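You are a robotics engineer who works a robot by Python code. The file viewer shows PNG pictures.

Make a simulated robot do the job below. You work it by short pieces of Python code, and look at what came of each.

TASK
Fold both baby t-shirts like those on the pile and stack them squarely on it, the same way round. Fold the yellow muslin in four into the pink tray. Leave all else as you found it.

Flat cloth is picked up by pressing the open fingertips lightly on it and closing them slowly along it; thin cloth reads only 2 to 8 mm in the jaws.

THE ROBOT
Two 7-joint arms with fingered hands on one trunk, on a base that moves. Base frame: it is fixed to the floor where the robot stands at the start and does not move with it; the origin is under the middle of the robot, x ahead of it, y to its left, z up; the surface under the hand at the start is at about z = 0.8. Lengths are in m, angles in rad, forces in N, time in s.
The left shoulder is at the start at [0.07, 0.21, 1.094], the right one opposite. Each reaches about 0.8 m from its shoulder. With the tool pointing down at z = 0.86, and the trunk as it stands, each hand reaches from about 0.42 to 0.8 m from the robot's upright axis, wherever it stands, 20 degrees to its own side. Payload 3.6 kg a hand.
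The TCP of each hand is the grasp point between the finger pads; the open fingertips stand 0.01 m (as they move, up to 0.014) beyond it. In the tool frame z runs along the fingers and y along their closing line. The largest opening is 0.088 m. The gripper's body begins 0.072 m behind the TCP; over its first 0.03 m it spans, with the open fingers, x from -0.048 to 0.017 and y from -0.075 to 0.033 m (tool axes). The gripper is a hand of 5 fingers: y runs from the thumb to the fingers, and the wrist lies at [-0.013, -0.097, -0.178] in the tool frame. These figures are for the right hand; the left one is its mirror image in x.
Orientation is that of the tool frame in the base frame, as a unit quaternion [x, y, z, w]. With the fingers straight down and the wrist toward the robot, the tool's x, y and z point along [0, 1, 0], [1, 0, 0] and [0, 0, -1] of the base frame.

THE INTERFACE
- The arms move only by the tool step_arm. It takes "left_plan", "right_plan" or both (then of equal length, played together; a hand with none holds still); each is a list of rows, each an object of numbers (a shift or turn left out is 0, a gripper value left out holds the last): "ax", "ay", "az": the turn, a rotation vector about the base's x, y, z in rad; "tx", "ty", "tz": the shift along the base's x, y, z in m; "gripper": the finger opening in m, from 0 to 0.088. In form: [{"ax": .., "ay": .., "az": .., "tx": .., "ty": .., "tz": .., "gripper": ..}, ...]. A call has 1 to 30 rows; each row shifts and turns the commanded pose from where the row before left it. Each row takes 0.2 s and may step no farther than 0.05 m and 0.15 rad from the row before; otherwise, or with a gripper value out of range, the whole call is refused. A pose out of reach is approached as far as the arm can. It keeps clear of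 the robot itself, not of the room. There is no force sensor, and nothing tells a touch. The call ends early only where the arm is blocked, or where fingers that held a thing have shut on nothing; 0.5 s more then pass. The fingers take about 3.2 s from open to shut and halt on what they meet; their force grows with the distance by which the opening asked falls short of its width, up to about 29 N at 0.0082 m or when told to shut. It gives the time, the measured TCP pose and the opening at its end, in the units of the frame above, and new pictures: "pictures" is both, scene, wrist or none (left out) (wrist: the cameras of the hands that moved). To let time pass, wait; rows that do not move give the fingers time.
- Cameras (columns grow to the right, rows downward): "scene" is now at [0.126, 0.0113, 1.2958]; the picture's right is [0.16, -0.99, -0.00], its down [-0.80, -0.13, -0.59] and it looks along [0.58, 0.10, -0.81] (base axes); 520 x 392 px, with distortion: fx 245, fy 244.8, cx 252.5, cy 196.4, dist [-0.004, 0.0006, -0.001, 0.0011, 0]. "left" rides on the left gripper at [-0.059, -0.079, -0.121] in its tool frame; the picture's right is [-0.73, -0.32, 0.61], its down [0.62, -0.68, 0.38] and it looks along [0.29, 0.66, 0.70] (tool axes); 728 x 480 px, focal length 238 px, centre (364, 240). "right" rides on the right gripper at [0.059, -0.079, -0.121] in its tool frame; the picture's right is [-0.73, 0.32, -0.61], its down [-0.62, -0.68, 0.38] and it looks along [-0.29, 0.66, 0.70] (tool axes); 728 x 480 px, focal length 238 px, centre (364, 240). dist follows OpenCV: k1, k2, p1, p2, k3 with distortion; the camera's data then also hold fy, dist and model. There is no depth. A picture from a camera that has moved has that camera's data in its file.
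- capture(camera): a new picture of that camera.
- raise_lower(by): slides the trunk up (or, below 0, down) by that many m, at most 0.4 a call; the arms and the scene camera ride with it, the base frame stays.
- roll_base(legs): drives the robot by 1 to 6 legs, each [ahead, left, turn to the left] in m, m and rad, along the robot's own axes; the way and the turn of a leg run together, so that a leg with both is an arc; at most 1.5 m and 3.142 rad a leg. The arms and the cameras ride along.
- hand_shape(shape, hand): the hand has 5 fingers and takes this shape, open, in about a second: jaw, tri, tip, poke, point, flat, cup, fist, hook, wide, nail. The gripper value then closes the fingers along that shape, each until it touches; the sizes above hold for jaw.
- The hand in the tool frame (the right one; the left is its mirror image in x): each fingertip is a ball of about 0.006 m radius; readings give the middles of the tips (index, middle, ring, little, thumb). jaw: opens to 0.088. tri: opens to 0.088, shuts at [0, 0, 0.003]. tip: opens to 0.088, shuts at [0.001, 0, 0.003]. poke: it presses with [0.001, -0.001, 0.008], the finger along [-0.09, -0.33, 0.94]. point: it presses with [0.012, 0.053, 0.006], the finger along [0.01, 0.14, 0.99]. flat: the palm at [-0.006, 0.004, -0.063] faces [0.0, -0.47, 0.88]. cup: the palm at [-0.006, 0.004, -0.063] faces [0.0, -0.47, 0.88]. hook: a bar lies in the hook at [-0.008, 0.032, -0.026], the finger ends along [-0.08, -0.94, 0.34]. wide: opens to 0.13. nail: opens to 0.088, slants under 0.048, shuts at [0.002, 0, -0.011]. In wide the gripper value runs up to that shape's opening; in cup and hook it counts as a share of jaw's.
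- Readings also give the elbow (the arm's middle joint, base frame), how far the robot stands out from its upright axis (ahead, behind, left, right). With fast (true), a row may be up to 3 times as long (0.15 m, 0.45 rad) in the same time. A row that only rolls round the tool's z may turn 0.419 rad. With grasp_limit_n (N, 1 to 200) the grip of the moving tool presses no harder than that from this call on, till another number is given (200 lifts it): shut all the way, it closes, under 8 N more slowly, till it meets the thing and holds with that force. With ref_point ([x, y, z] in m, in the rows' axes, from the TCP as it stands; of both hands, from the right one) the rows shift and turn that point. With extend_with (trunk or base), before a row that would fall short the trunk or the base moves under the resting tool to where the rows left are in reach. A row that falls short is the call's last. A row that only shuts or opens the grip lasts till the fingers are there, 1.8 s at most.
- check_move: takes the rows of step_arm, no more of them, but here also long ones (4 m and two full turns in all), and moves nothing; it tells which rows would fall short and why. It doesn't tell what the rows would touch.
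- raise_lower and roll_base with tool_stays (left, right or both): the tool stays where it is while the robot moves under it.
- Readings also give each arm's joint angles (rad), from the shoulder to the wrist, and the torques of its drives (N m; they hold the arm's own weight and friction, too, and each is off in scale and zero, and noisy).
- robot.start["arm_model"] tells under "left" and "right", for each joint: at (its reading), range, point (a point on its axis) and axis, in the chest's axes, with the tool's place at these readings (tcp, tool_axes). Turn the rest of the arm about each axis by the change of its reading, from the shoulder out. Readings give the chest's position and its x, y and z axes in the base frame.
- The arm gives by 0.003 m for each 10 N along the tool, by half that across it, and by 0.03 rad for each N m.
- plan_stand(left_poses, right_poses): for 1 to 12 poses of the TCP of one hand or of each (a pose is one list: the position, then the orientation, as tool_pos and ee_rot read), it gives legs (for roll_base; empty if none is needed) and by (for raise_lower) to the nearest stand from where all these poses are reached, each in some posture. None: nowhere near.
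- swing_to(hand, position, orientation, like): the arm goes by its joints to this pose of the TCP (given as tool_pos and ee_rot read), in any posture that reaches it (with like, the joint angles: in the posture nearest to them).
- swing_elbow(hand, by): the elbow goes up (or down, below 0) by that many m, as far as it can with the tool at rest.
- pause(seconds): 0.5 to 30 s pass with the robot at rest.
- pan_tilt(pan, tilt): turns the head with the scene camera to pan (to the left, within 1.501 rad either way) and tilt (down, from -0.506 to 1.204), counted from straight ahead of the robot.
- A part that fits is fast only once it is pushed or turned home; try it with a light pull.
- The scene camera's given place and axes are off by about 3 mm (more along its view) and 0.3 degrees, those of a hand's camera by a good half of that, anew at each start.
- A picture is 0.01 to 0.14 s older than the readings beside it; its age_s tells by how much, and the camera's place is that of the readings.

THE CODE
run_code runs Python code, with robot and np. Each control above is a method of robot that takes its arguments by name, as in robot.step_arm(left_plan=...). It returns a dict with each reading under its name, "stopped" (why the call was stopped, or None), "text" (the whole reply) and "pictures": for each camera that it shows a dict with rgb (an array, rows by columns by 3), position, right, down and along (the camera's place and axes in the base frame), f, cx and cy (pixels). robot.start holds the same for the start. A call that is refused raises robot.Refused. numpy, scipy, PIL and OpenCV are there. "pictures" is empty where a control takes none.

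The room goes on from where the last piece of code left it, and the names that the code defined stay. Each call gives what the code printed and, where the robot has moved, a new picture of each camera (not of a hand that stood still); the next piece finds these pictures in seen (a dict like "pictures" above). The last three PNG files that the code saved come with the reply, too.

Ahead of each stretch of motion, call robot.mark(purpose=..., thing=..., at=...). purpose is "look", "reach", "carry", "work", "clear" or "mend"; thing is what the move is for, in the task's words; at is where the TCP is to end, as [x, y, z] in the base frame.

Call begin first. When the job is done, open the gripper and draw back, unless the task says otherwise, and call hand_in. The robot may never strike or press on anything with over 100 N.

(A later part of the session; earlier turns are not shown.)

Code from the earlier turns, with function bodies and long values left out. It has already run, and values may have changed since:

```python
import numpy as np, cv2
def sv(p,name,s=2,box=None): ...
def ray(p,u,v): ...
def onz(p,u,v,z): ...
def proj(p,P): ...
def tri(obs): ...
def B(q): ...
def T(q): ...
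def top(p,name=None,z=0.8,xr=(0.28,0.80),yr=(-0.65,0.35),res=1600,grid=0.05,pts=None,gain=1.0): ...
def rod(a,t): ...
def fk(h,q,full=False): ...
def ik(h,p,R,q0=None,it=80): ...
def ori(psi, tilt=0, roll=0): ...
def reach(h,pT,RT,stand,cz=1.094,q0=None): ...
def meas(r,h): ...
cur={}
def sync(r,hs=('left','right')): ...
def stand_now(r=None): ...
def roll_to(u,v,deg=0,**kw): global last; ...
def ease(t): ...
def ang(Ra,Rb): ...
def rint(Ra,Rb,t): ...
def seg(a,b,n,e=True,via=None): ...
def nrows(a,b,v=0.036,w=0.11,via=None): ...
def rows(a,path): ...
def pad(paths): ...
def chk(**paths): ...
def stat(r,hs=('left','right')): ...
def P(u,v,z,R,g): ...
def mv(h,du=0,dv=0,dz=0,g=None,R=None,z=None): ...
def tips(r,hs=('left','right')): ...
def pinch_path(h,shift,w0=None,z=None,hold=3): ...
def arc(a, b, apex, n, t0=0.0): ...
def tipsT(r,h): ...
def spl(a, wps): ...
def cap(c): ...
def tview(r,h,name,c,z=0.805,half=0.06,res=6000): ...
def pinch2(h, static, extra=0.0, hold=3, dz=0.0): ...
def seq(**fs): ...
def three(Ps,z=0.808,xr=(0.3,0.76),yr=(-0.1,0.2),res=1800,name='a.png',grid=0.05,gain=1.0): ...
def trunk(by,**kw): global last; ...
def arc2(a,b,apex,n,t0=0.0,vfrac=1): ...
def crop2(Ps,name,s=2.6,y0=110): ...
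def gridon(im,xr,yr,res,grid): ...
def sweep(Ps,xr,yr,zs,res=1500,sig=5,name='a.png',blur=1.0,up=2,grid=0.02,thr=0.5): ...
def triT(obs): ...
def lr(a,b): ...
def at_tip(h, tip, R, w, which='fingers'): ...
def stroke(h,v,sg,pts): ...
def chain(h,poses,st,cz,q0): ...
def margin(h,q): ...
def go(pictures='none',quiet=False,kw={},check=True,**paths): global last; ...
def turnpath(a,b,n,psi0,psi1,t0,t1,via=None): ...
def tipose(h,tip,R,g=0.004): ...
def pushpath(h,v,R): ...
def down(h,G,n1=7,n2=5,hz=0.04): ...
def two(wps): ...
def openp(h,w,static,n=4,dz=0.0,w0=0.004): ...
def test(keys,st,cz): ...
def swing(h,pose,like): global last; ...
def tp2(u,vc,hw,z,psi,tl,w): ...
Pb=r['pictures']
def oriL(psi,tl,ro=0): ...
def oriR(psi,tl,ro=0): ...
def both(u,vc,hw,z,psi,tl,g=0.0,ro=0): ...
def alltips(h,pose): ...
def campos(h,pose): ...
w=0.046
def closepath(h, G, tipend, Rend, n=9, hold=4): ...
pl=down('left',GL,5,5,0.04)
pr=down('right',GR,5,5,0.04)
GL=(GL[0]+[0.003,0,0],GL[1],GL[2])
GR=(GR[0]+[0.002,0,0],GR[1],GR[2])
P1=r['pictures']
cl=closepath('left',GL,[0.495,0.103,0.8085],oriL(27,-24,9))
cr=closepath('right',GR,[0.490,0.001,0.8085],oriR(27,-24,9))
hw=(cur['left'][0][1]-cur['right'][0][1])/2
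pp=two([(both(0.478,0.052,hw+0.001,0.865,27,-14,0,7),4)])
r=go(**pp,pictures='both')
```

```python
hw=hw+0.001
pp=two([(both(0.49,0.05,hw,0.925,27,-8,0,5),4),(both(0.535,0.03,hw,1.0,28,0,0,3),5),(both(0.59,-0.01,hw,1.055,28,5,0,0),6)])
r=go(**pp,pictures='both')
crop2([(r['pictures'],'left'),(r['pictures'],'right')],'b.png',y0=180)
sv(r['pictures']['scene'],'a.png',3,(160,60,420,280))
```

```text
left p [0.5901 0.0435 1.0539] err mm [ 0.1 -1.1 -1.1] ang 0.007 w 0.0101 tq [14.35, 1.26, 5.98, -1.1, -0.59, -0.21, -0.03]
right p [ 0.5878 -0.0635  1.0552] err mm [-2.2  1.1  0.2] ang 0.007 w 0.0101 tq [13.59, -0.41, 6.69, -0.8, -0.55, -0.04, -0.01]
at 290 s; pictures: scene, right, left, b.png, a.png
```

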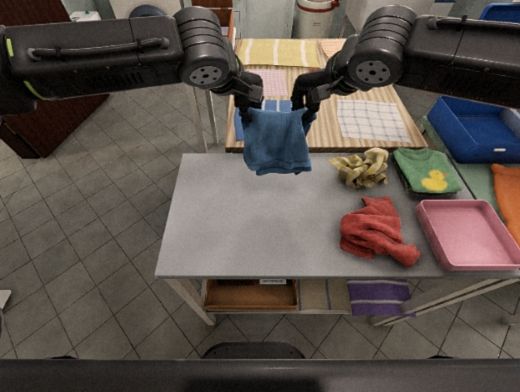

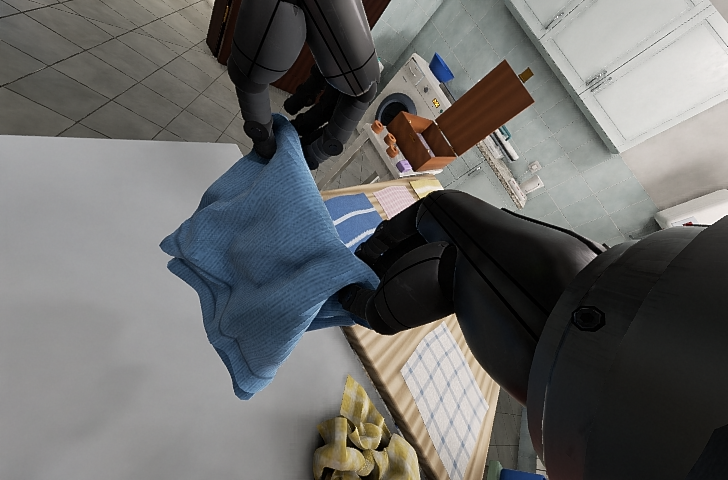

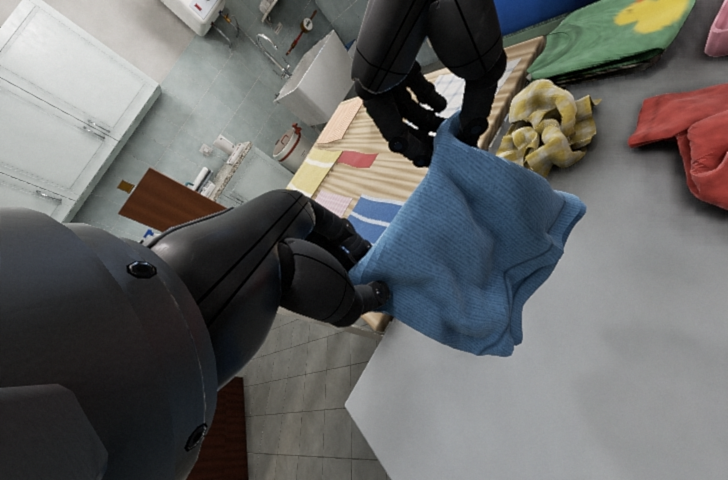

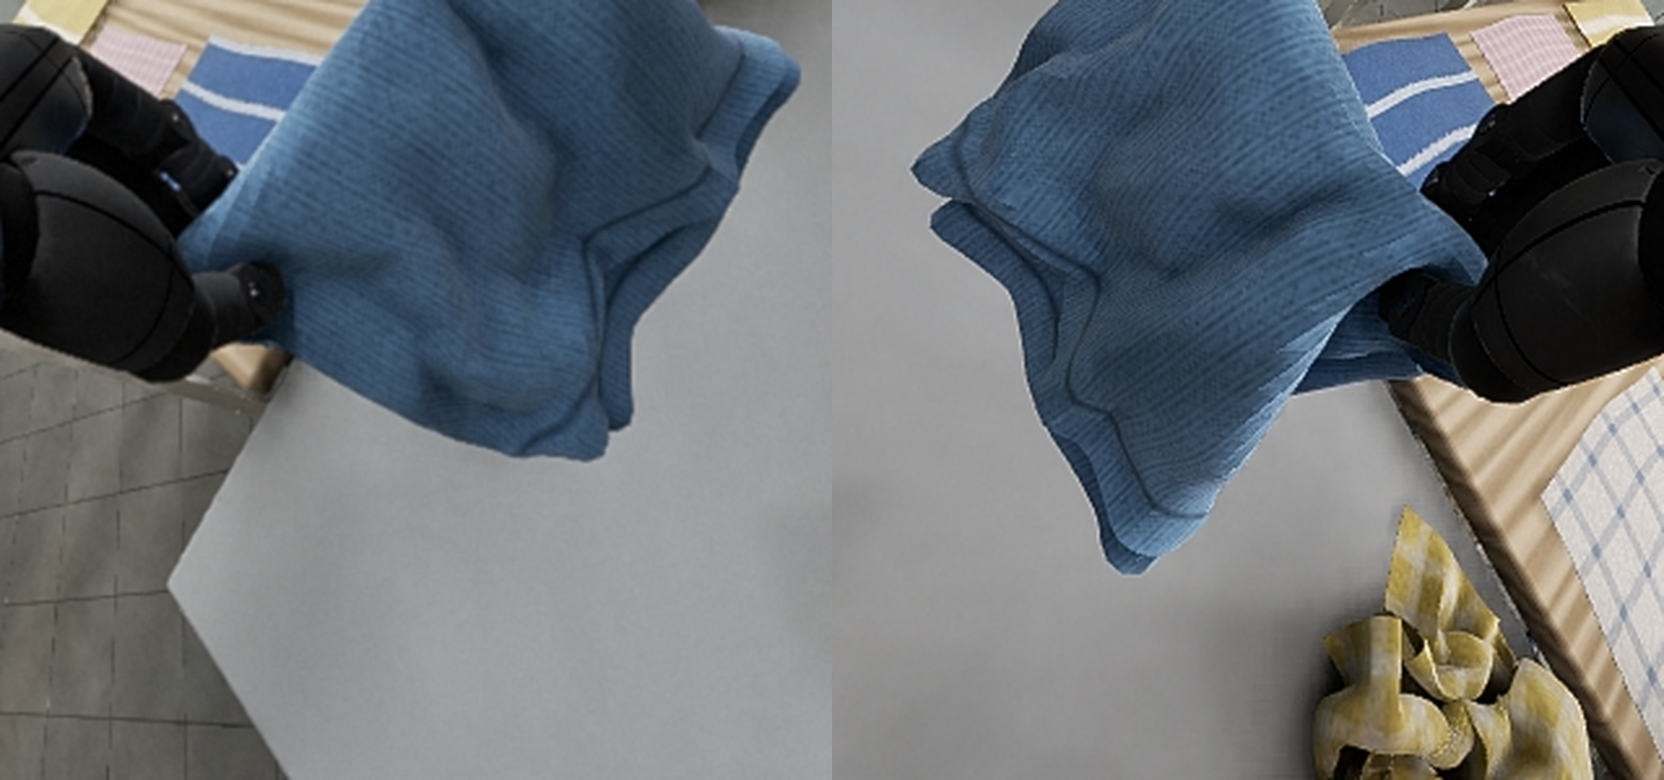

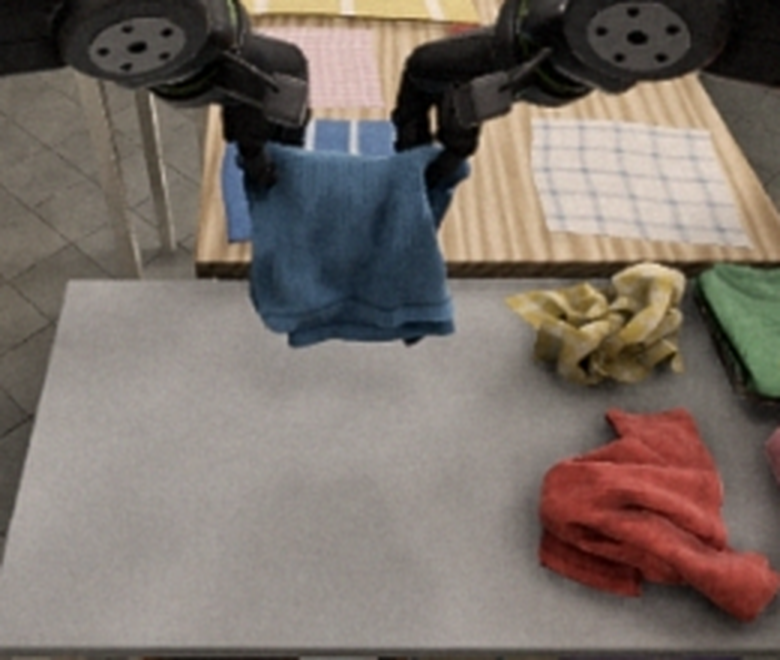

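```python
r=roll_to(0.04,-0.36,0)
Pc={c:cap(c) for c in ('scene','left','right')}
print(cur['left'][0],cur['right'][0],r['left_grip_width'],r['right_grip_width'])
three([Pc['left'],Pc['right'],Pc['scene']],z=0.835,xr=(0.48,0.78),yr=(-0.6,-0.34),res=2400,grid=0.02)
```

```text
stand [ 0.0375 -0.3602 -0.3438] None
[ 0.59433816 -0.36030247  1.0541    ] [ 0.59137991 -0.46716008  1.0552    ] 0.0101 0.0101
at 294 s; pictures: scene, right, left, a.png
```

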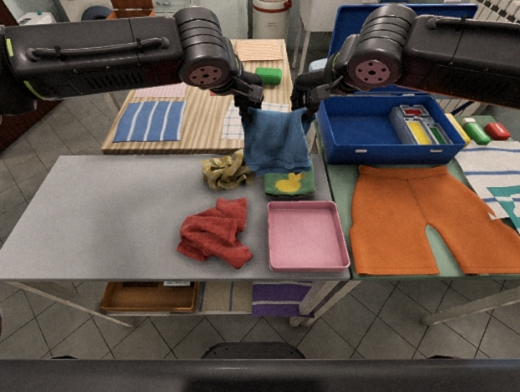

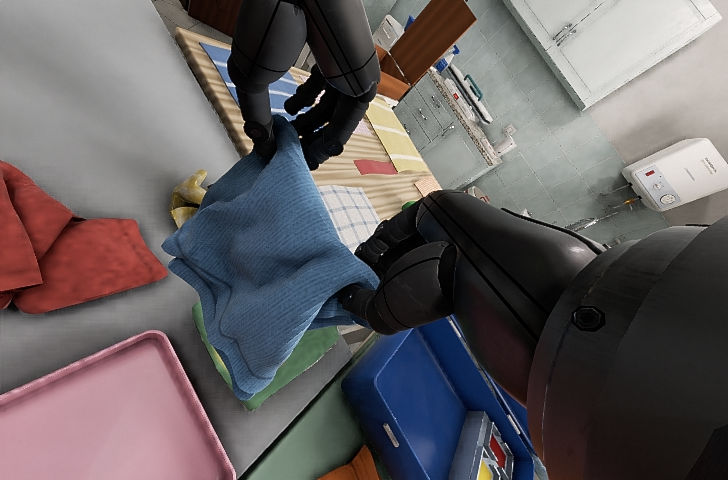

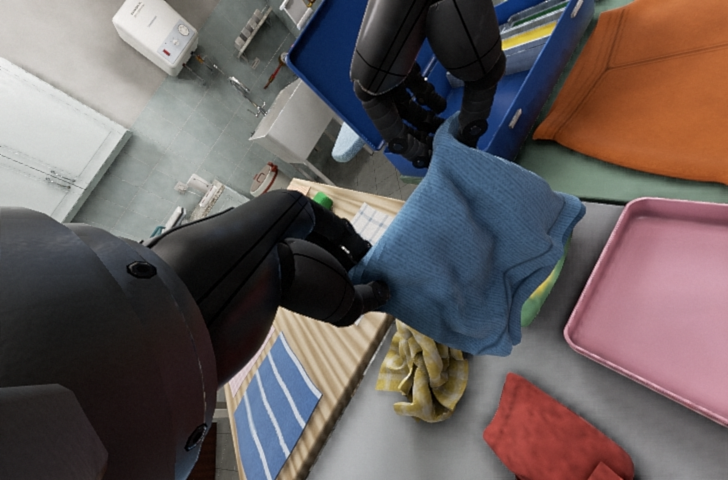

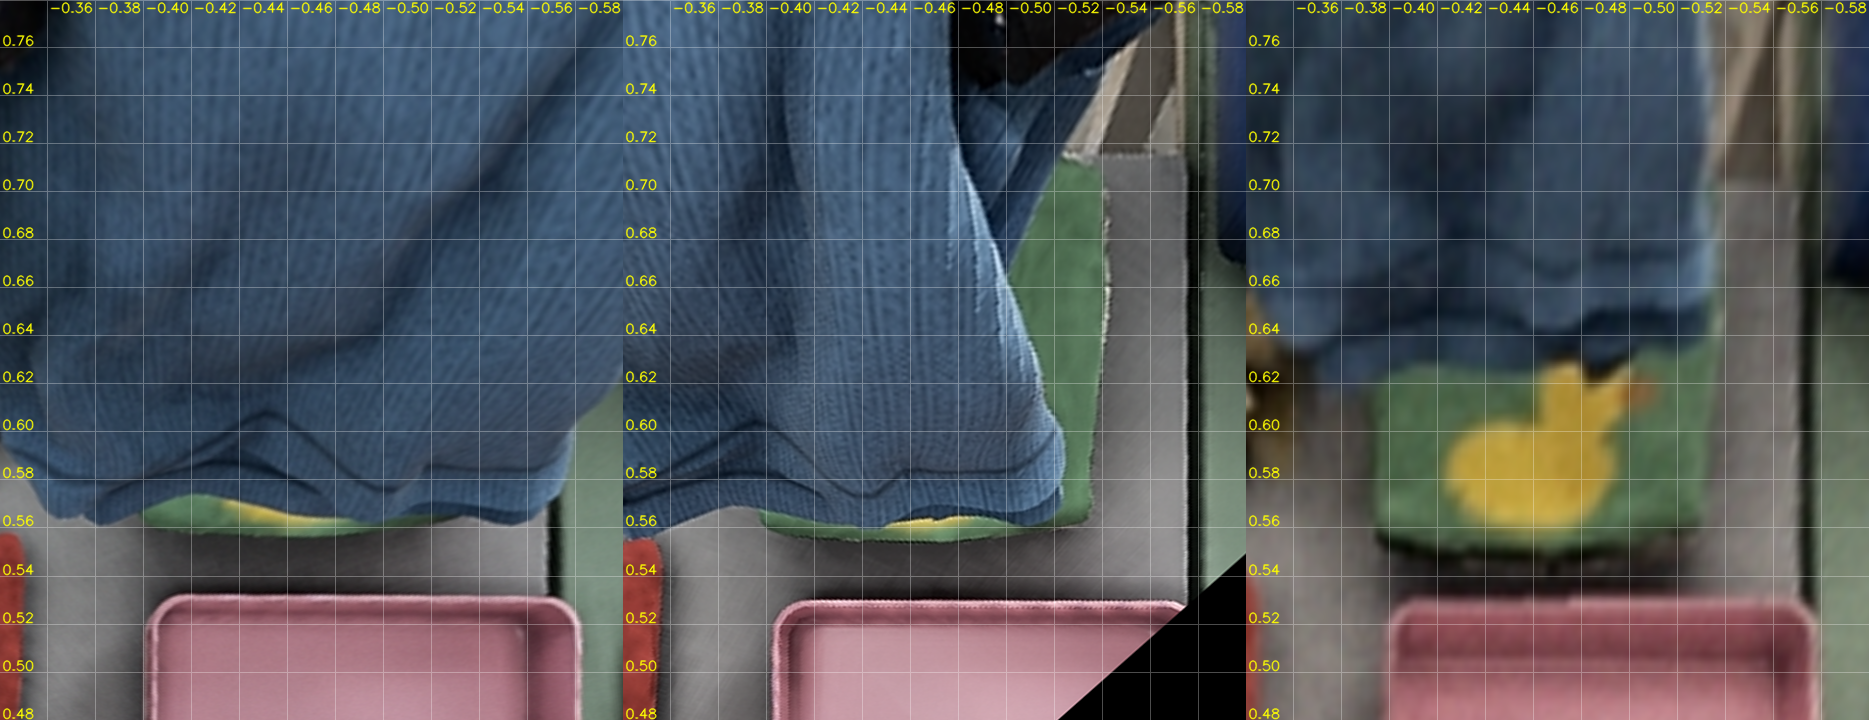

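```python
hw=0.0538; vc=-0.462
pp=two([(both(0.66,-0.44,hw,1.04,28,17,0,0),5),(both(0.722,vc,hw,0.998,27,32,0,0),6)])
k2=[both(0.68,vc,hw,0.945,27,32),both(0.62,vc,hw,0.89,27,32),both(0.584,vc,hw,0.858,27,32)]
chk(left=[pp['left'][4],pp['left'][-1]]+[k[0] for k in k2],right=[pp['right'][4],pp['right'][-1]]+[k[1] for k in k2])
r=go(**pp,pictures='both')
Pd=r['pictures']
three([Pd['left'],Pd['right'],Pd['scene']],z=0.86,xr=(0.52,0.82),yr=(-0.6,-0.34),res=2400,grid=0.02)
```

```text
every row is in reach
left fingertips at the last pose, as now bent (base frame): [[0.678, -0.254, 0.862], [0.681, -0.238, 0.861], [0.679, -0.224, 0.861], [0.676, -0.21, 0.871], [0.663, -0.246, 0.854]]
right fingertips at the last pose, as now bent (base frame): [[0.702, -0.338, 0.861], [0.711, -0.35, 0.861], [0.716, -0.364, 0.861], [0.72, -0.376, 0.87], [0.691, -0.351, 0.854]]
left p [ 0.7215 -0.4079  0.9974] err mm [-0.5  0.3 -0.6] ang 0.006 w 0.0099 tq [15.57, 1.97, 6.42, -0.32, -0.59, -0.22, -0.04]
right p [ 0.7213 -0.5149  0.9981] err mm [-0.7  0.9  0.1] ang 0.006 w 0.0103 tq [14.49, 0.9, 7.64, -0.33, -0.34, 0.14, 0.01]
at 298 s; pictures: scene, right, left, a.png
```

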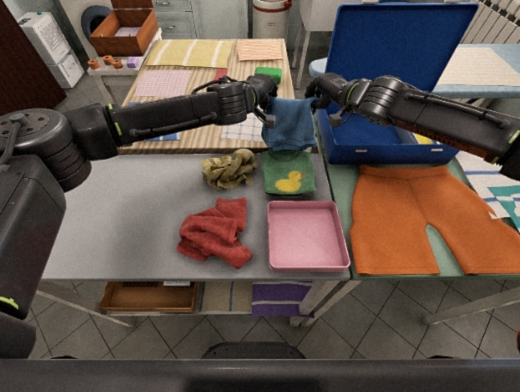

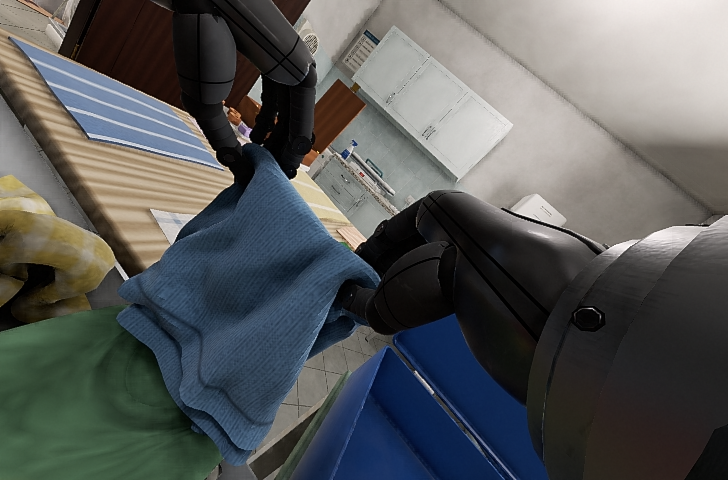

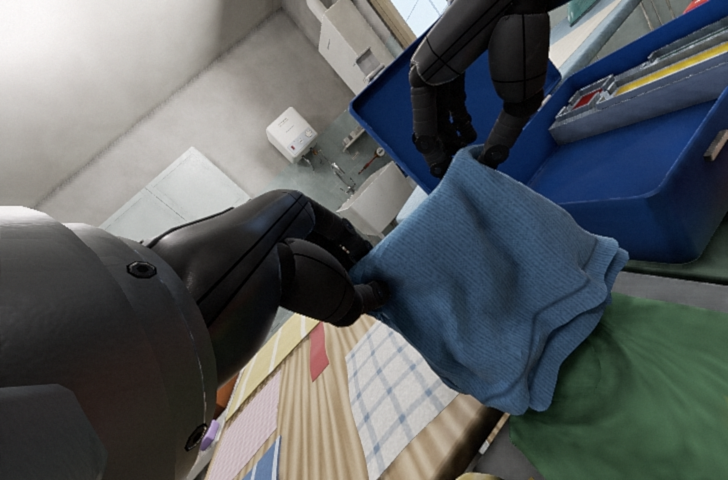

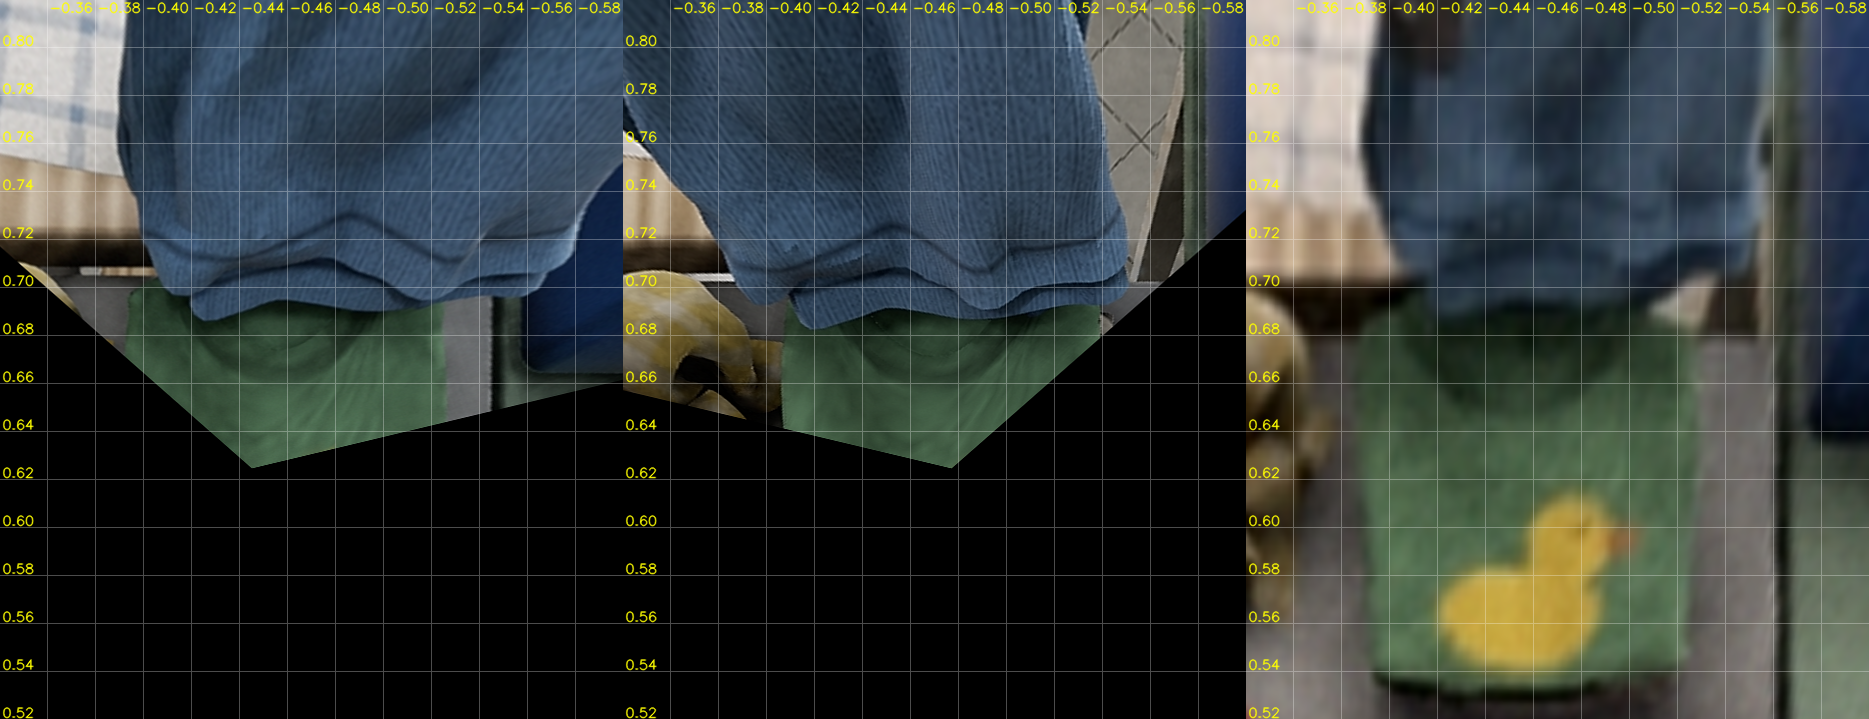

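```python
pp=two([(both(0.741,vc,hw,0.986,27,34),3),(both(0.735,vc,hw,0.970,27,35),3),(both(0.698,vc,hw,0.964,27,35),4),(both(0.656,vc,hw,0.945,27,35),4),(both(0.621,vc,hw,0.912,27,34),4)])
r=go(**pp,pictures='both')
Pd=r['pictures']
three([Pd['left'],Pd['right'],Pd['scene']],z=0.84,xr=(0.50,0.80),yr=(-0.6,-0.34),res=2400,grid=0.02)
```

```text
left p [ 0.6203 -0.4082  0.9116] err mm [-0.7  0.  -0.4] ang 0.002 w 0.0099 tq [13.2, 1.27, 5.86, 1.92, -0.54, -0.39, -0.04]
right p [ 0.6205 -0.5152  0.9121] err mm [-0.5  0.6  0.1] ang 0.003 w 0.0103 tq [11.0, 4.91, 7.08, 2.03, -0.33, -0.06, -0.02]
at 303 s; pictures: scene, right, left, a.png
```

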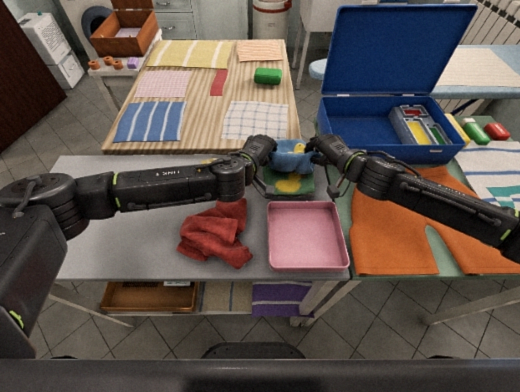

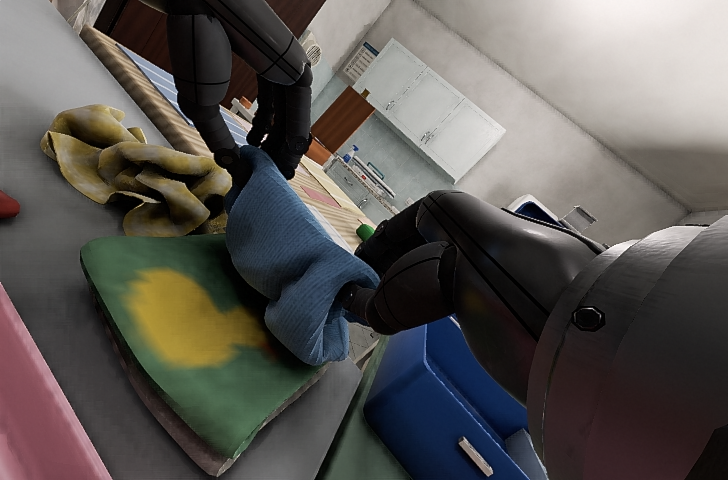

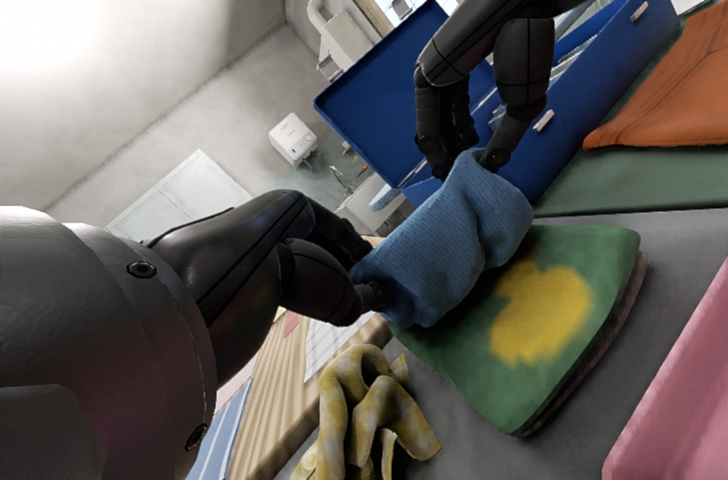

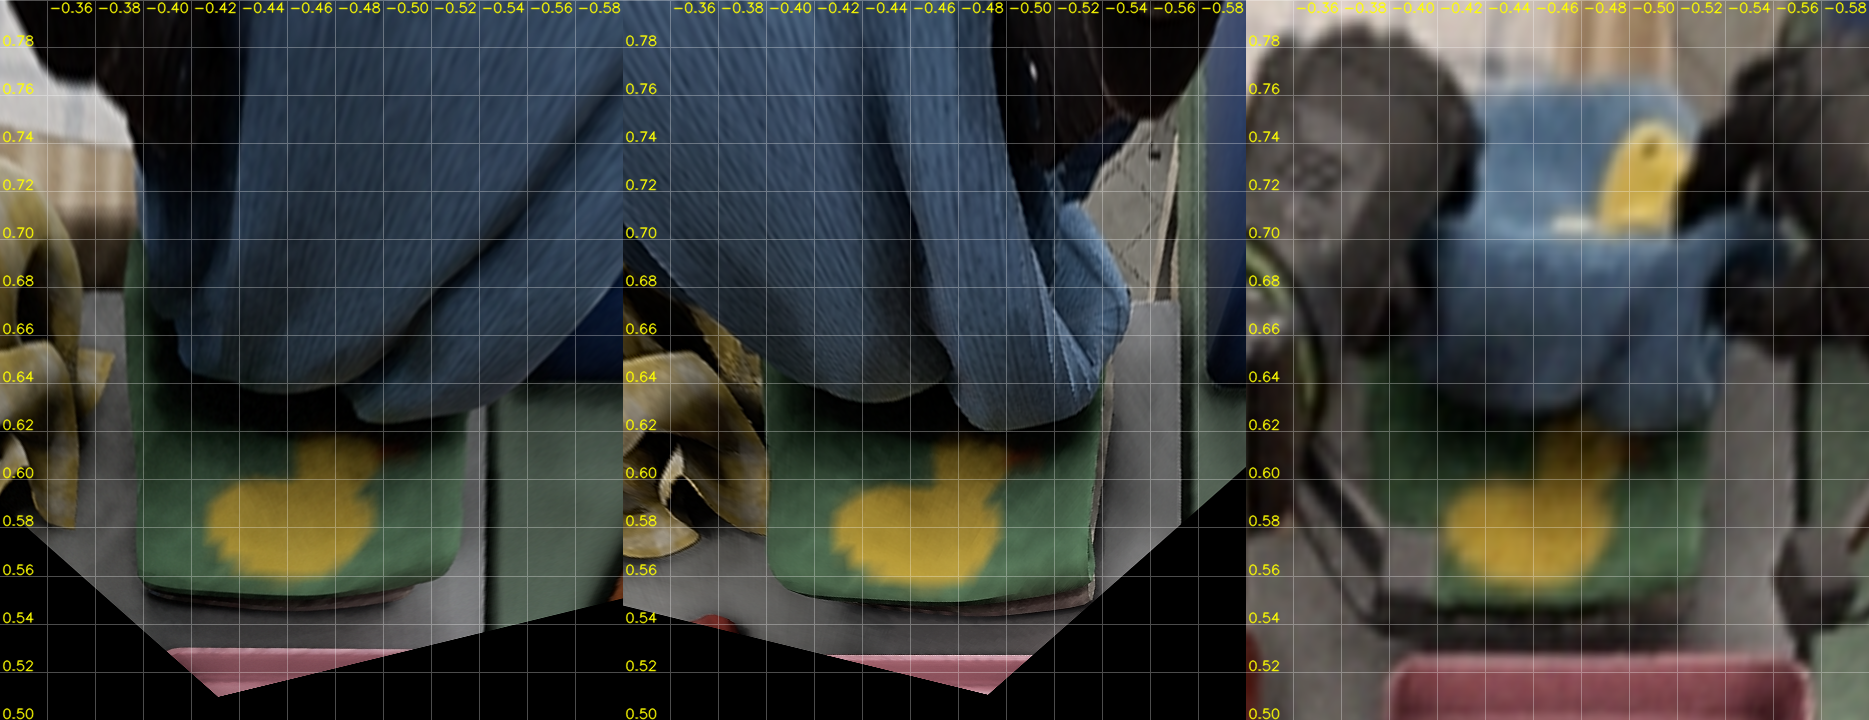

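```python
vc=-0.455
pp=two([(both(0.597,vc,hw+0.002,0.884,27,34),4),(both(0.580,vc-0.001,hw+0.003,0.860,27,36),4)])
r=go(**pp,pictures='both')
Pd=r['pictures']
three([Pd['left'],Pd['right'],Pd['scene']],z=0.85,xr=(0.50,0.80),yr=(-0.6,-0.34),res=2400,grid=0.02)
crop2([(r['pictures'],'left'),(r['pictures'],'right')],'b.png',y0=110)
print(tipsT(r,'left'),tipsT(r,'right'))
```

```text
left p [ 0.5796 -0.3992  0.8603] err mm [-0.4 -0.   0.3] ang 0.006 w 0.0099 tq [11.12, 2.38, 5.31, 1.68, -0.56, -0.96, -0.04]
right p [ 0.5785 -0.5116  0.8606] err mm [-1.5  1.2  0.6] ang 0.007 w 0.0106 tq [7.52, 7.38, 5.95, 1.5, -0.3, -0.74, -0.08]
[[ 0.5881 -0.4105  0.8641]
 [ 0.5935 -0.3952  0.8645]
 [ 0.5954 -0.3816  0.8641]
 [ 0.5961 -0.3668  0.8737]
 [ 0.5752 -0.3995  0.8562]] [[ 0.5869 -0.5     0.8648]
 [ 0.5925 -0.5149  0.8643]
 [ 0.5933 -0.53    0.8643]
 [ 0.5946 -0.5443  0.8731]
 [ 0.5726 -0.5125  0.8569]]
at 305 s; pictures: scene, right, left, a.png, b.png
```

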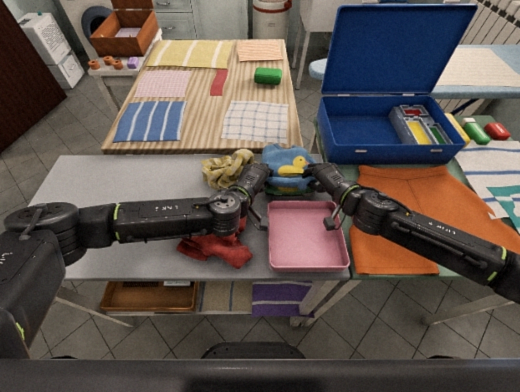

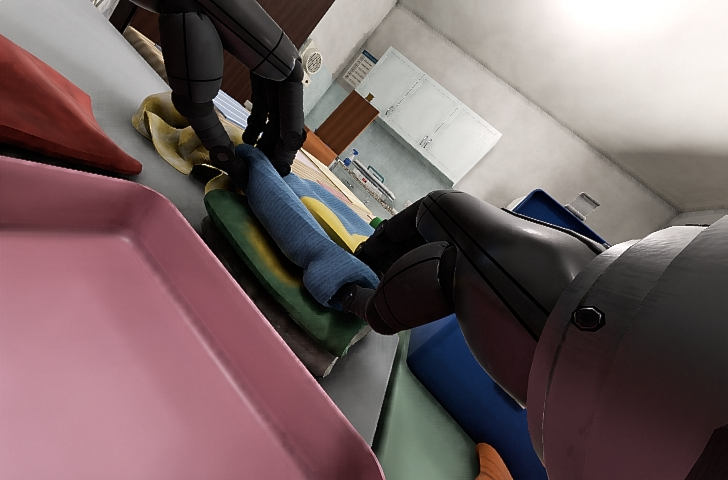

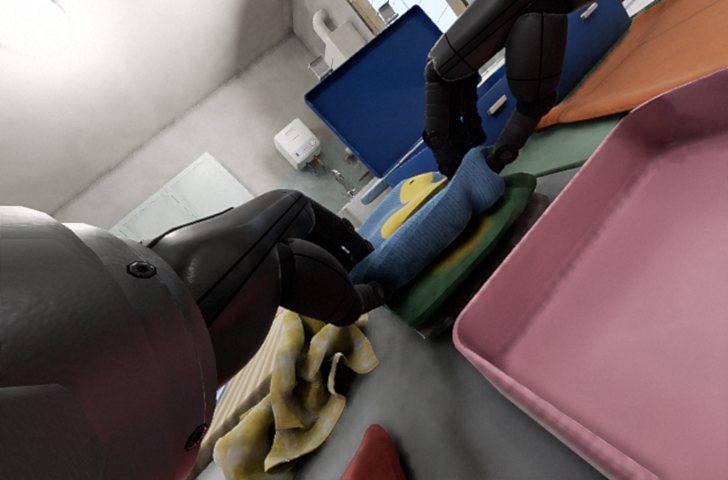

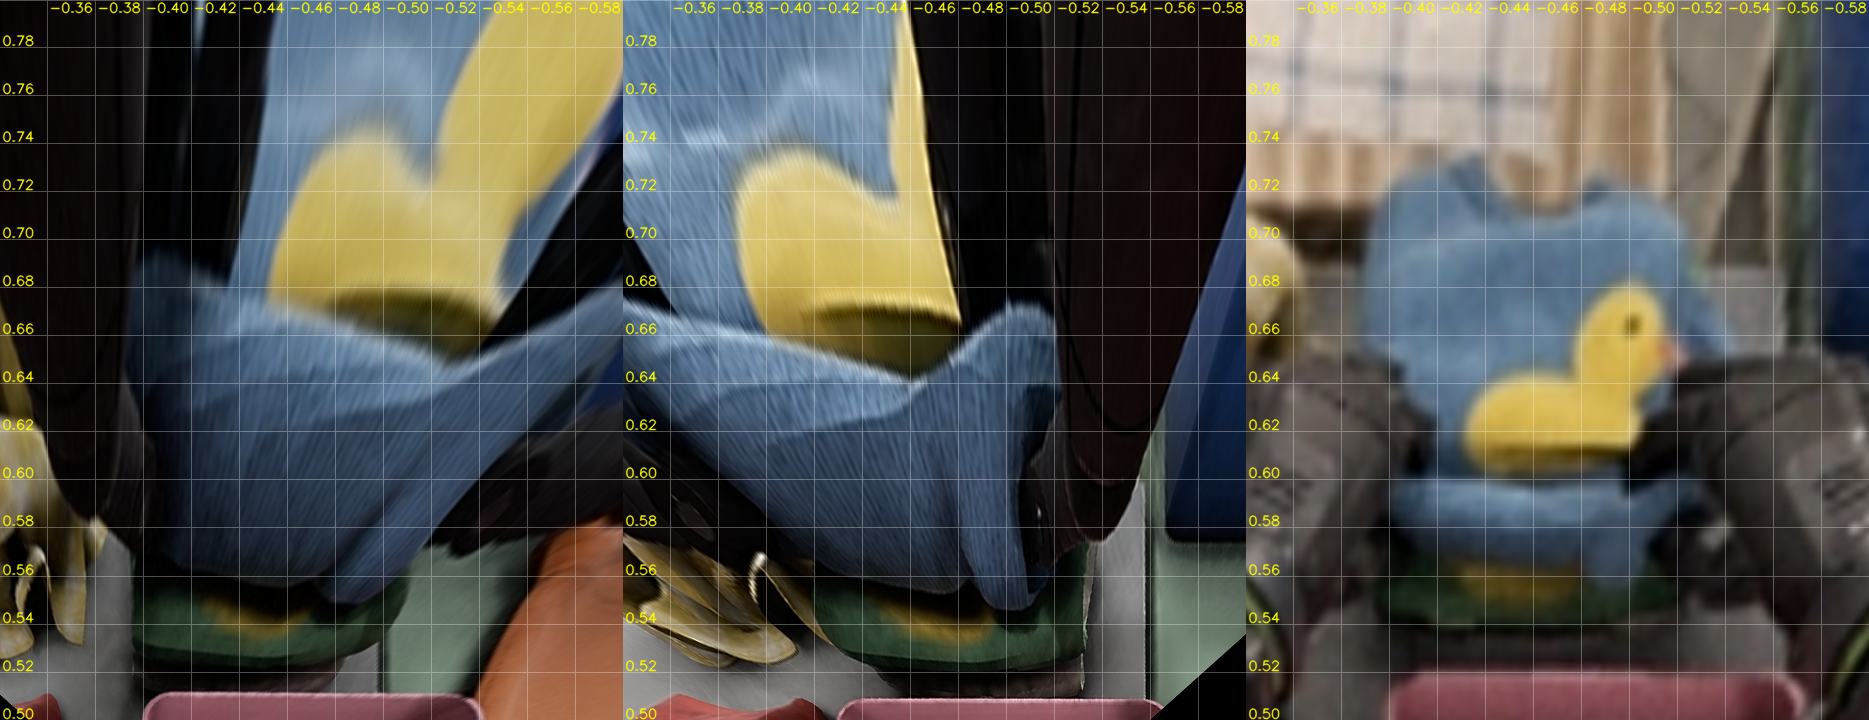

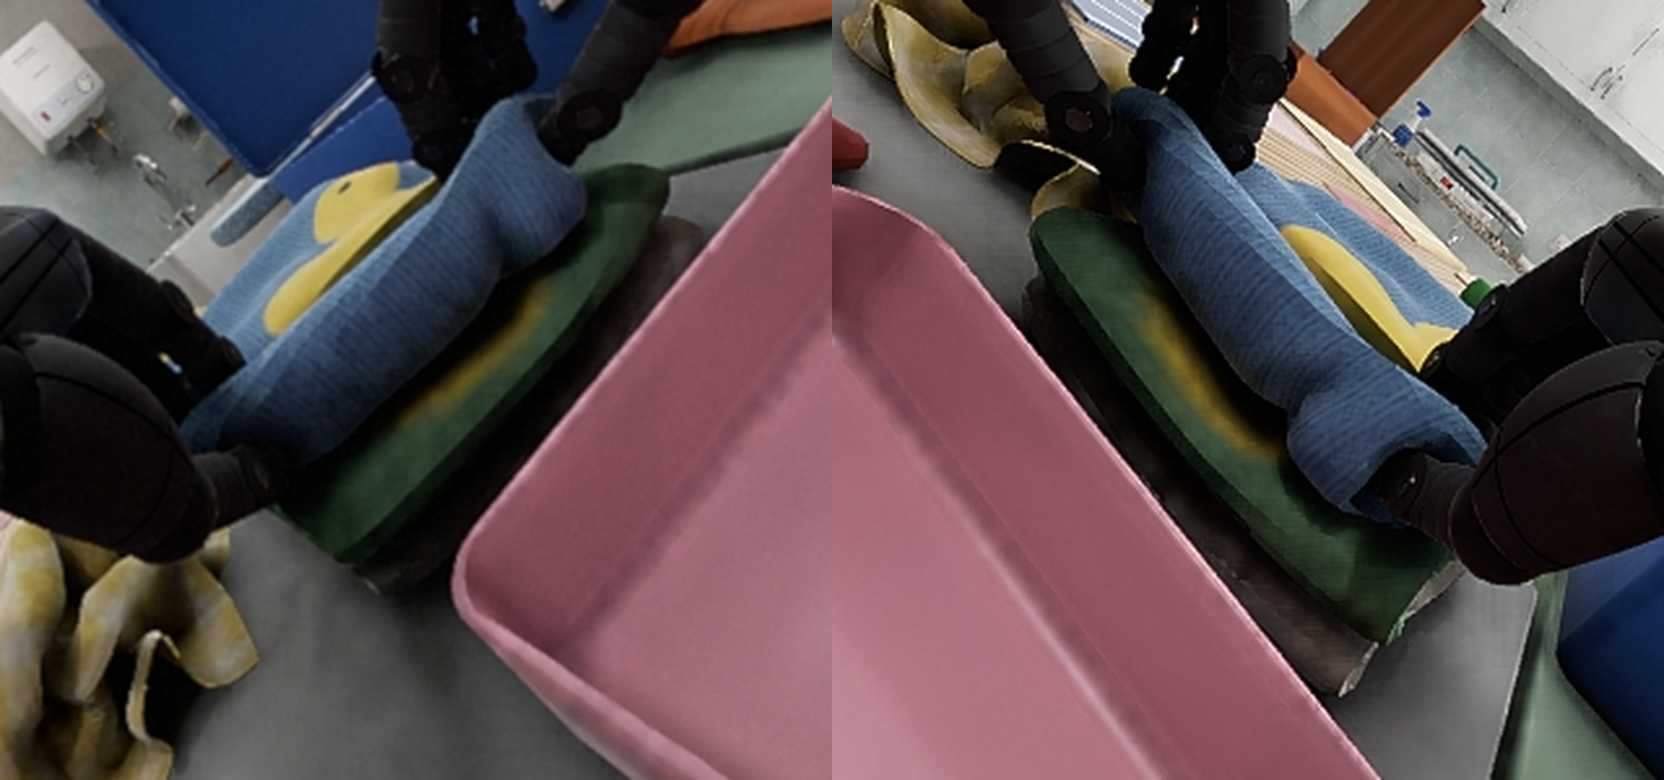

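```python
vc=-0.457
pp=two([(both(0.572,vc,hw+0.003,0.858,27,38),2)])
go(**pp)
robot.mark(purpose='clear',thing='blue t-shirt',at=B([0.52,-0.39,0.95]).tolist())
pp=two([(tp2(0.582,vc,0.052,0.863,27,26,0.018),3),(tp2(0.580,vc,0.052,0.863,27,16,0.028),3),(tp2(0.556,vc,0.052,0.861,28,12,0.028),4),(tp2(0.548,vc,0.054,0.90,29,6,0.03),3),(both(0.56,vc+0.02,0.075,0.96,30,0,0.03),5)])
r=go(**pp,pictures='both')
Pd=r['pictures']
three([Pd['left'],Pd['right'],Pd['scene']],z=0.855,xr=(0.50,0.80),yr=(-0.6,-0.34),res=2400,grid=0.02)
crop2([(r['pictures'],'left'),(r['pictures'],'right')],'b.png',y0=110)
```

```text
left p [ 0.5717 -0.4005  0.8589] err mm [-0.3 -0.3  0.9] ang 0.005 w 0.0099 tq [11.0, 2.5, 4.76, 2.19, -0.49, -0.88, -0.01]
right p [ 0.5715 -0.5127  0.8591] err mm [-0.5  1.1  1.1] ang 0.001 w 0.0106 tq [7.42, 6.56, 5.94, 1.65, -0.23, -0.64, -0.07]
left p [ 0.5598 -0.3611  0.96  ] err mm [-0.2  0.9  0. ] ang 0.007 w 0.0312 tq [14.03, 0.6, 6.48, 0.91, -0.38, 0.12, 0.05]
right p [ 0.5595 -0.5114  0.9604] err mm [-0.5  0.6  0.4] ang 0.003 w 0.0312 tq [12.77, -0.05, 7.28, 1.34, -0.22, 0.38, 0.09]
at 311 s; pictures: scene, right, left, a.png, b.png
```

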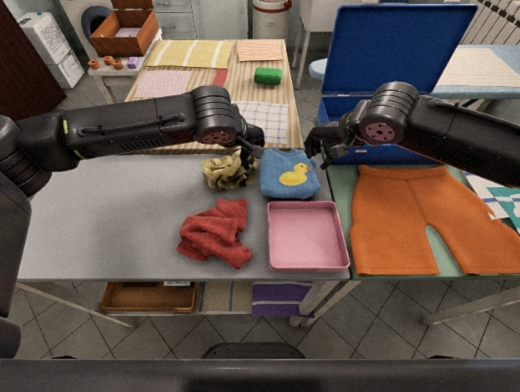

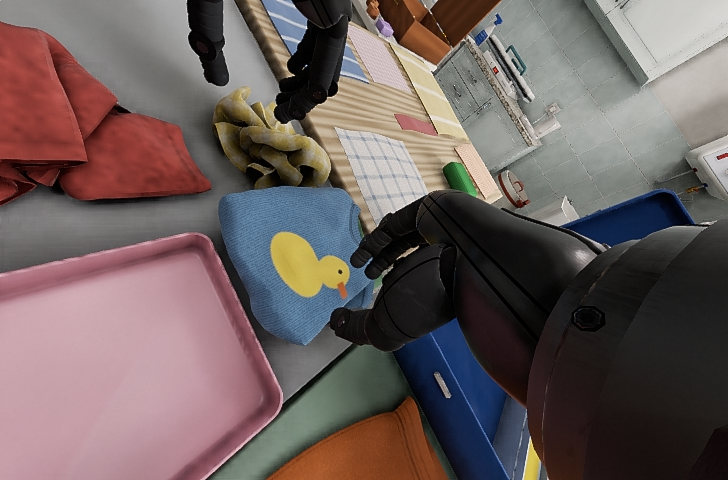

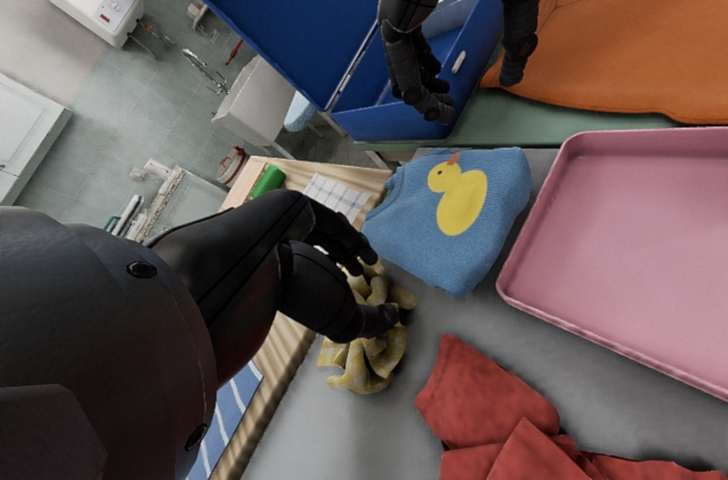

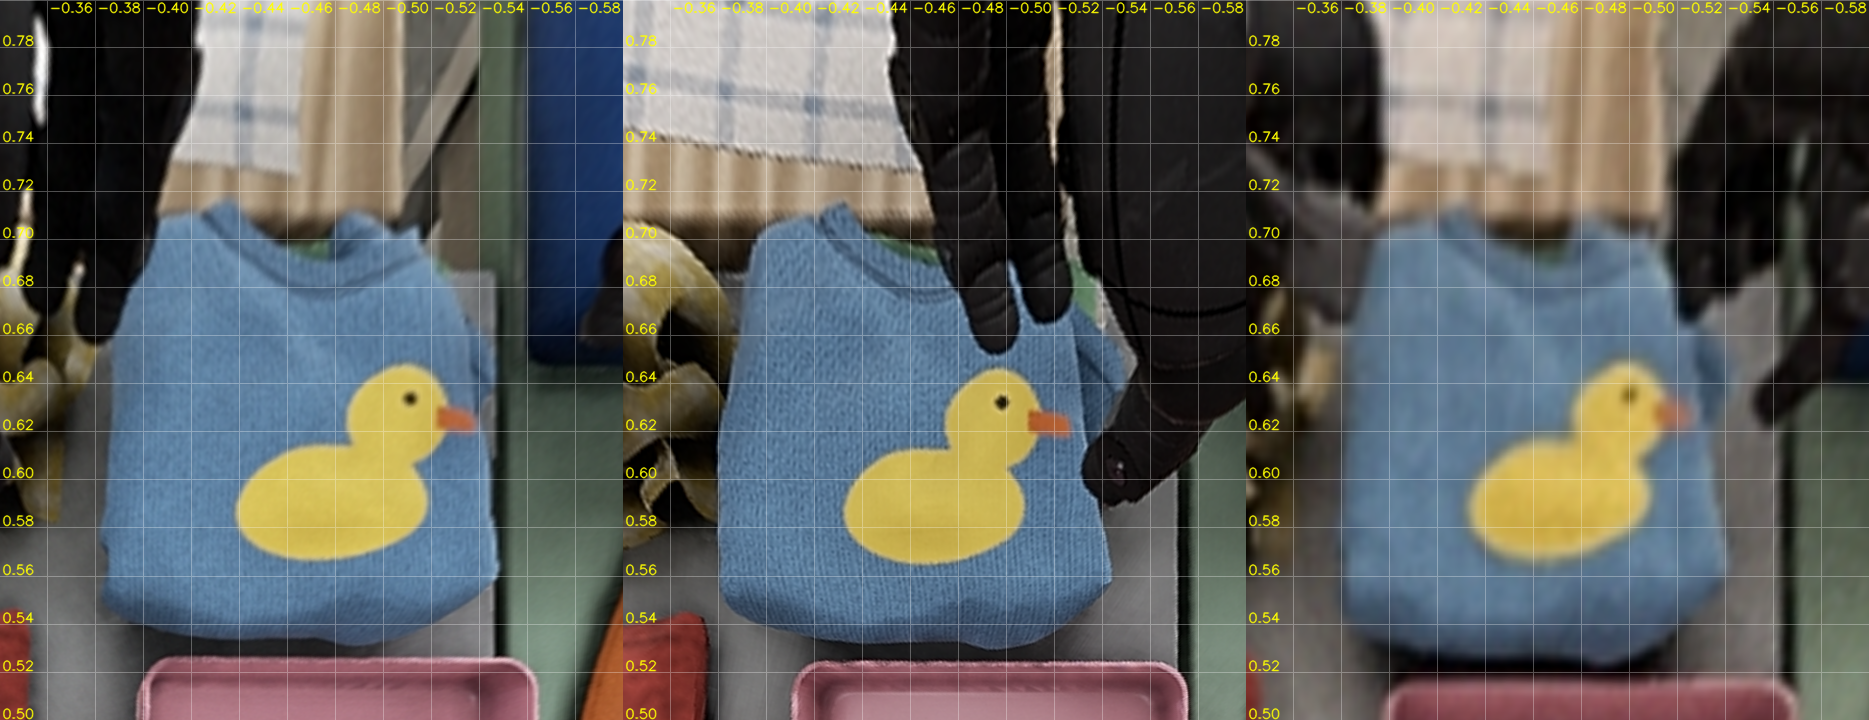

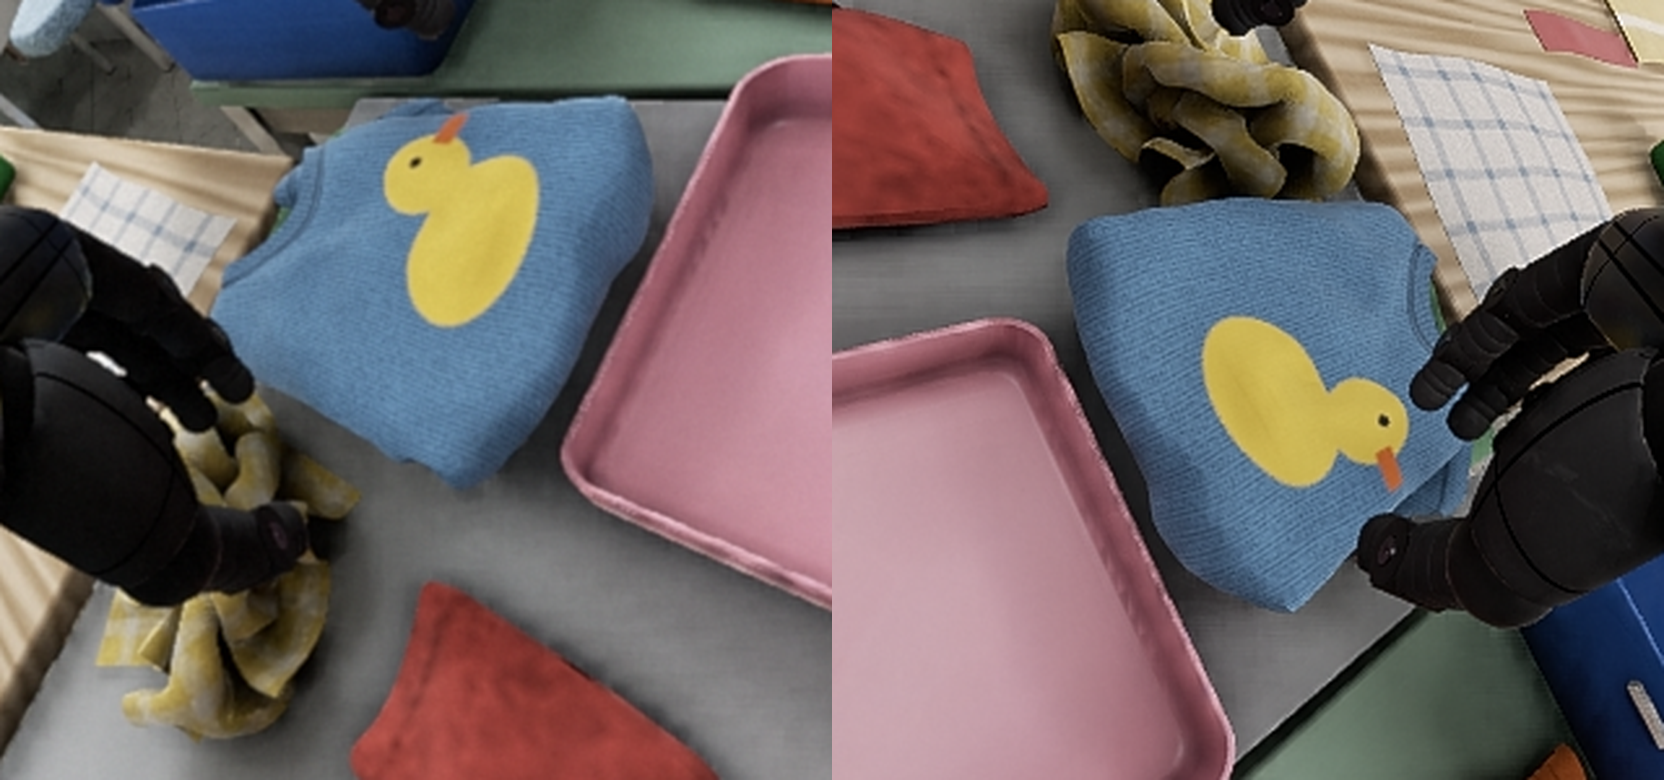

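```python
X,Y,Z,C=sweep([Pd['left'],Pd['right']],(0.52,0.74),(-0.57,-0.36),np.arange(0.8,0.89,0.001),res=1900,sig=6,grid=0.02)
```

```text
at 311 s; pictures: a.png
```

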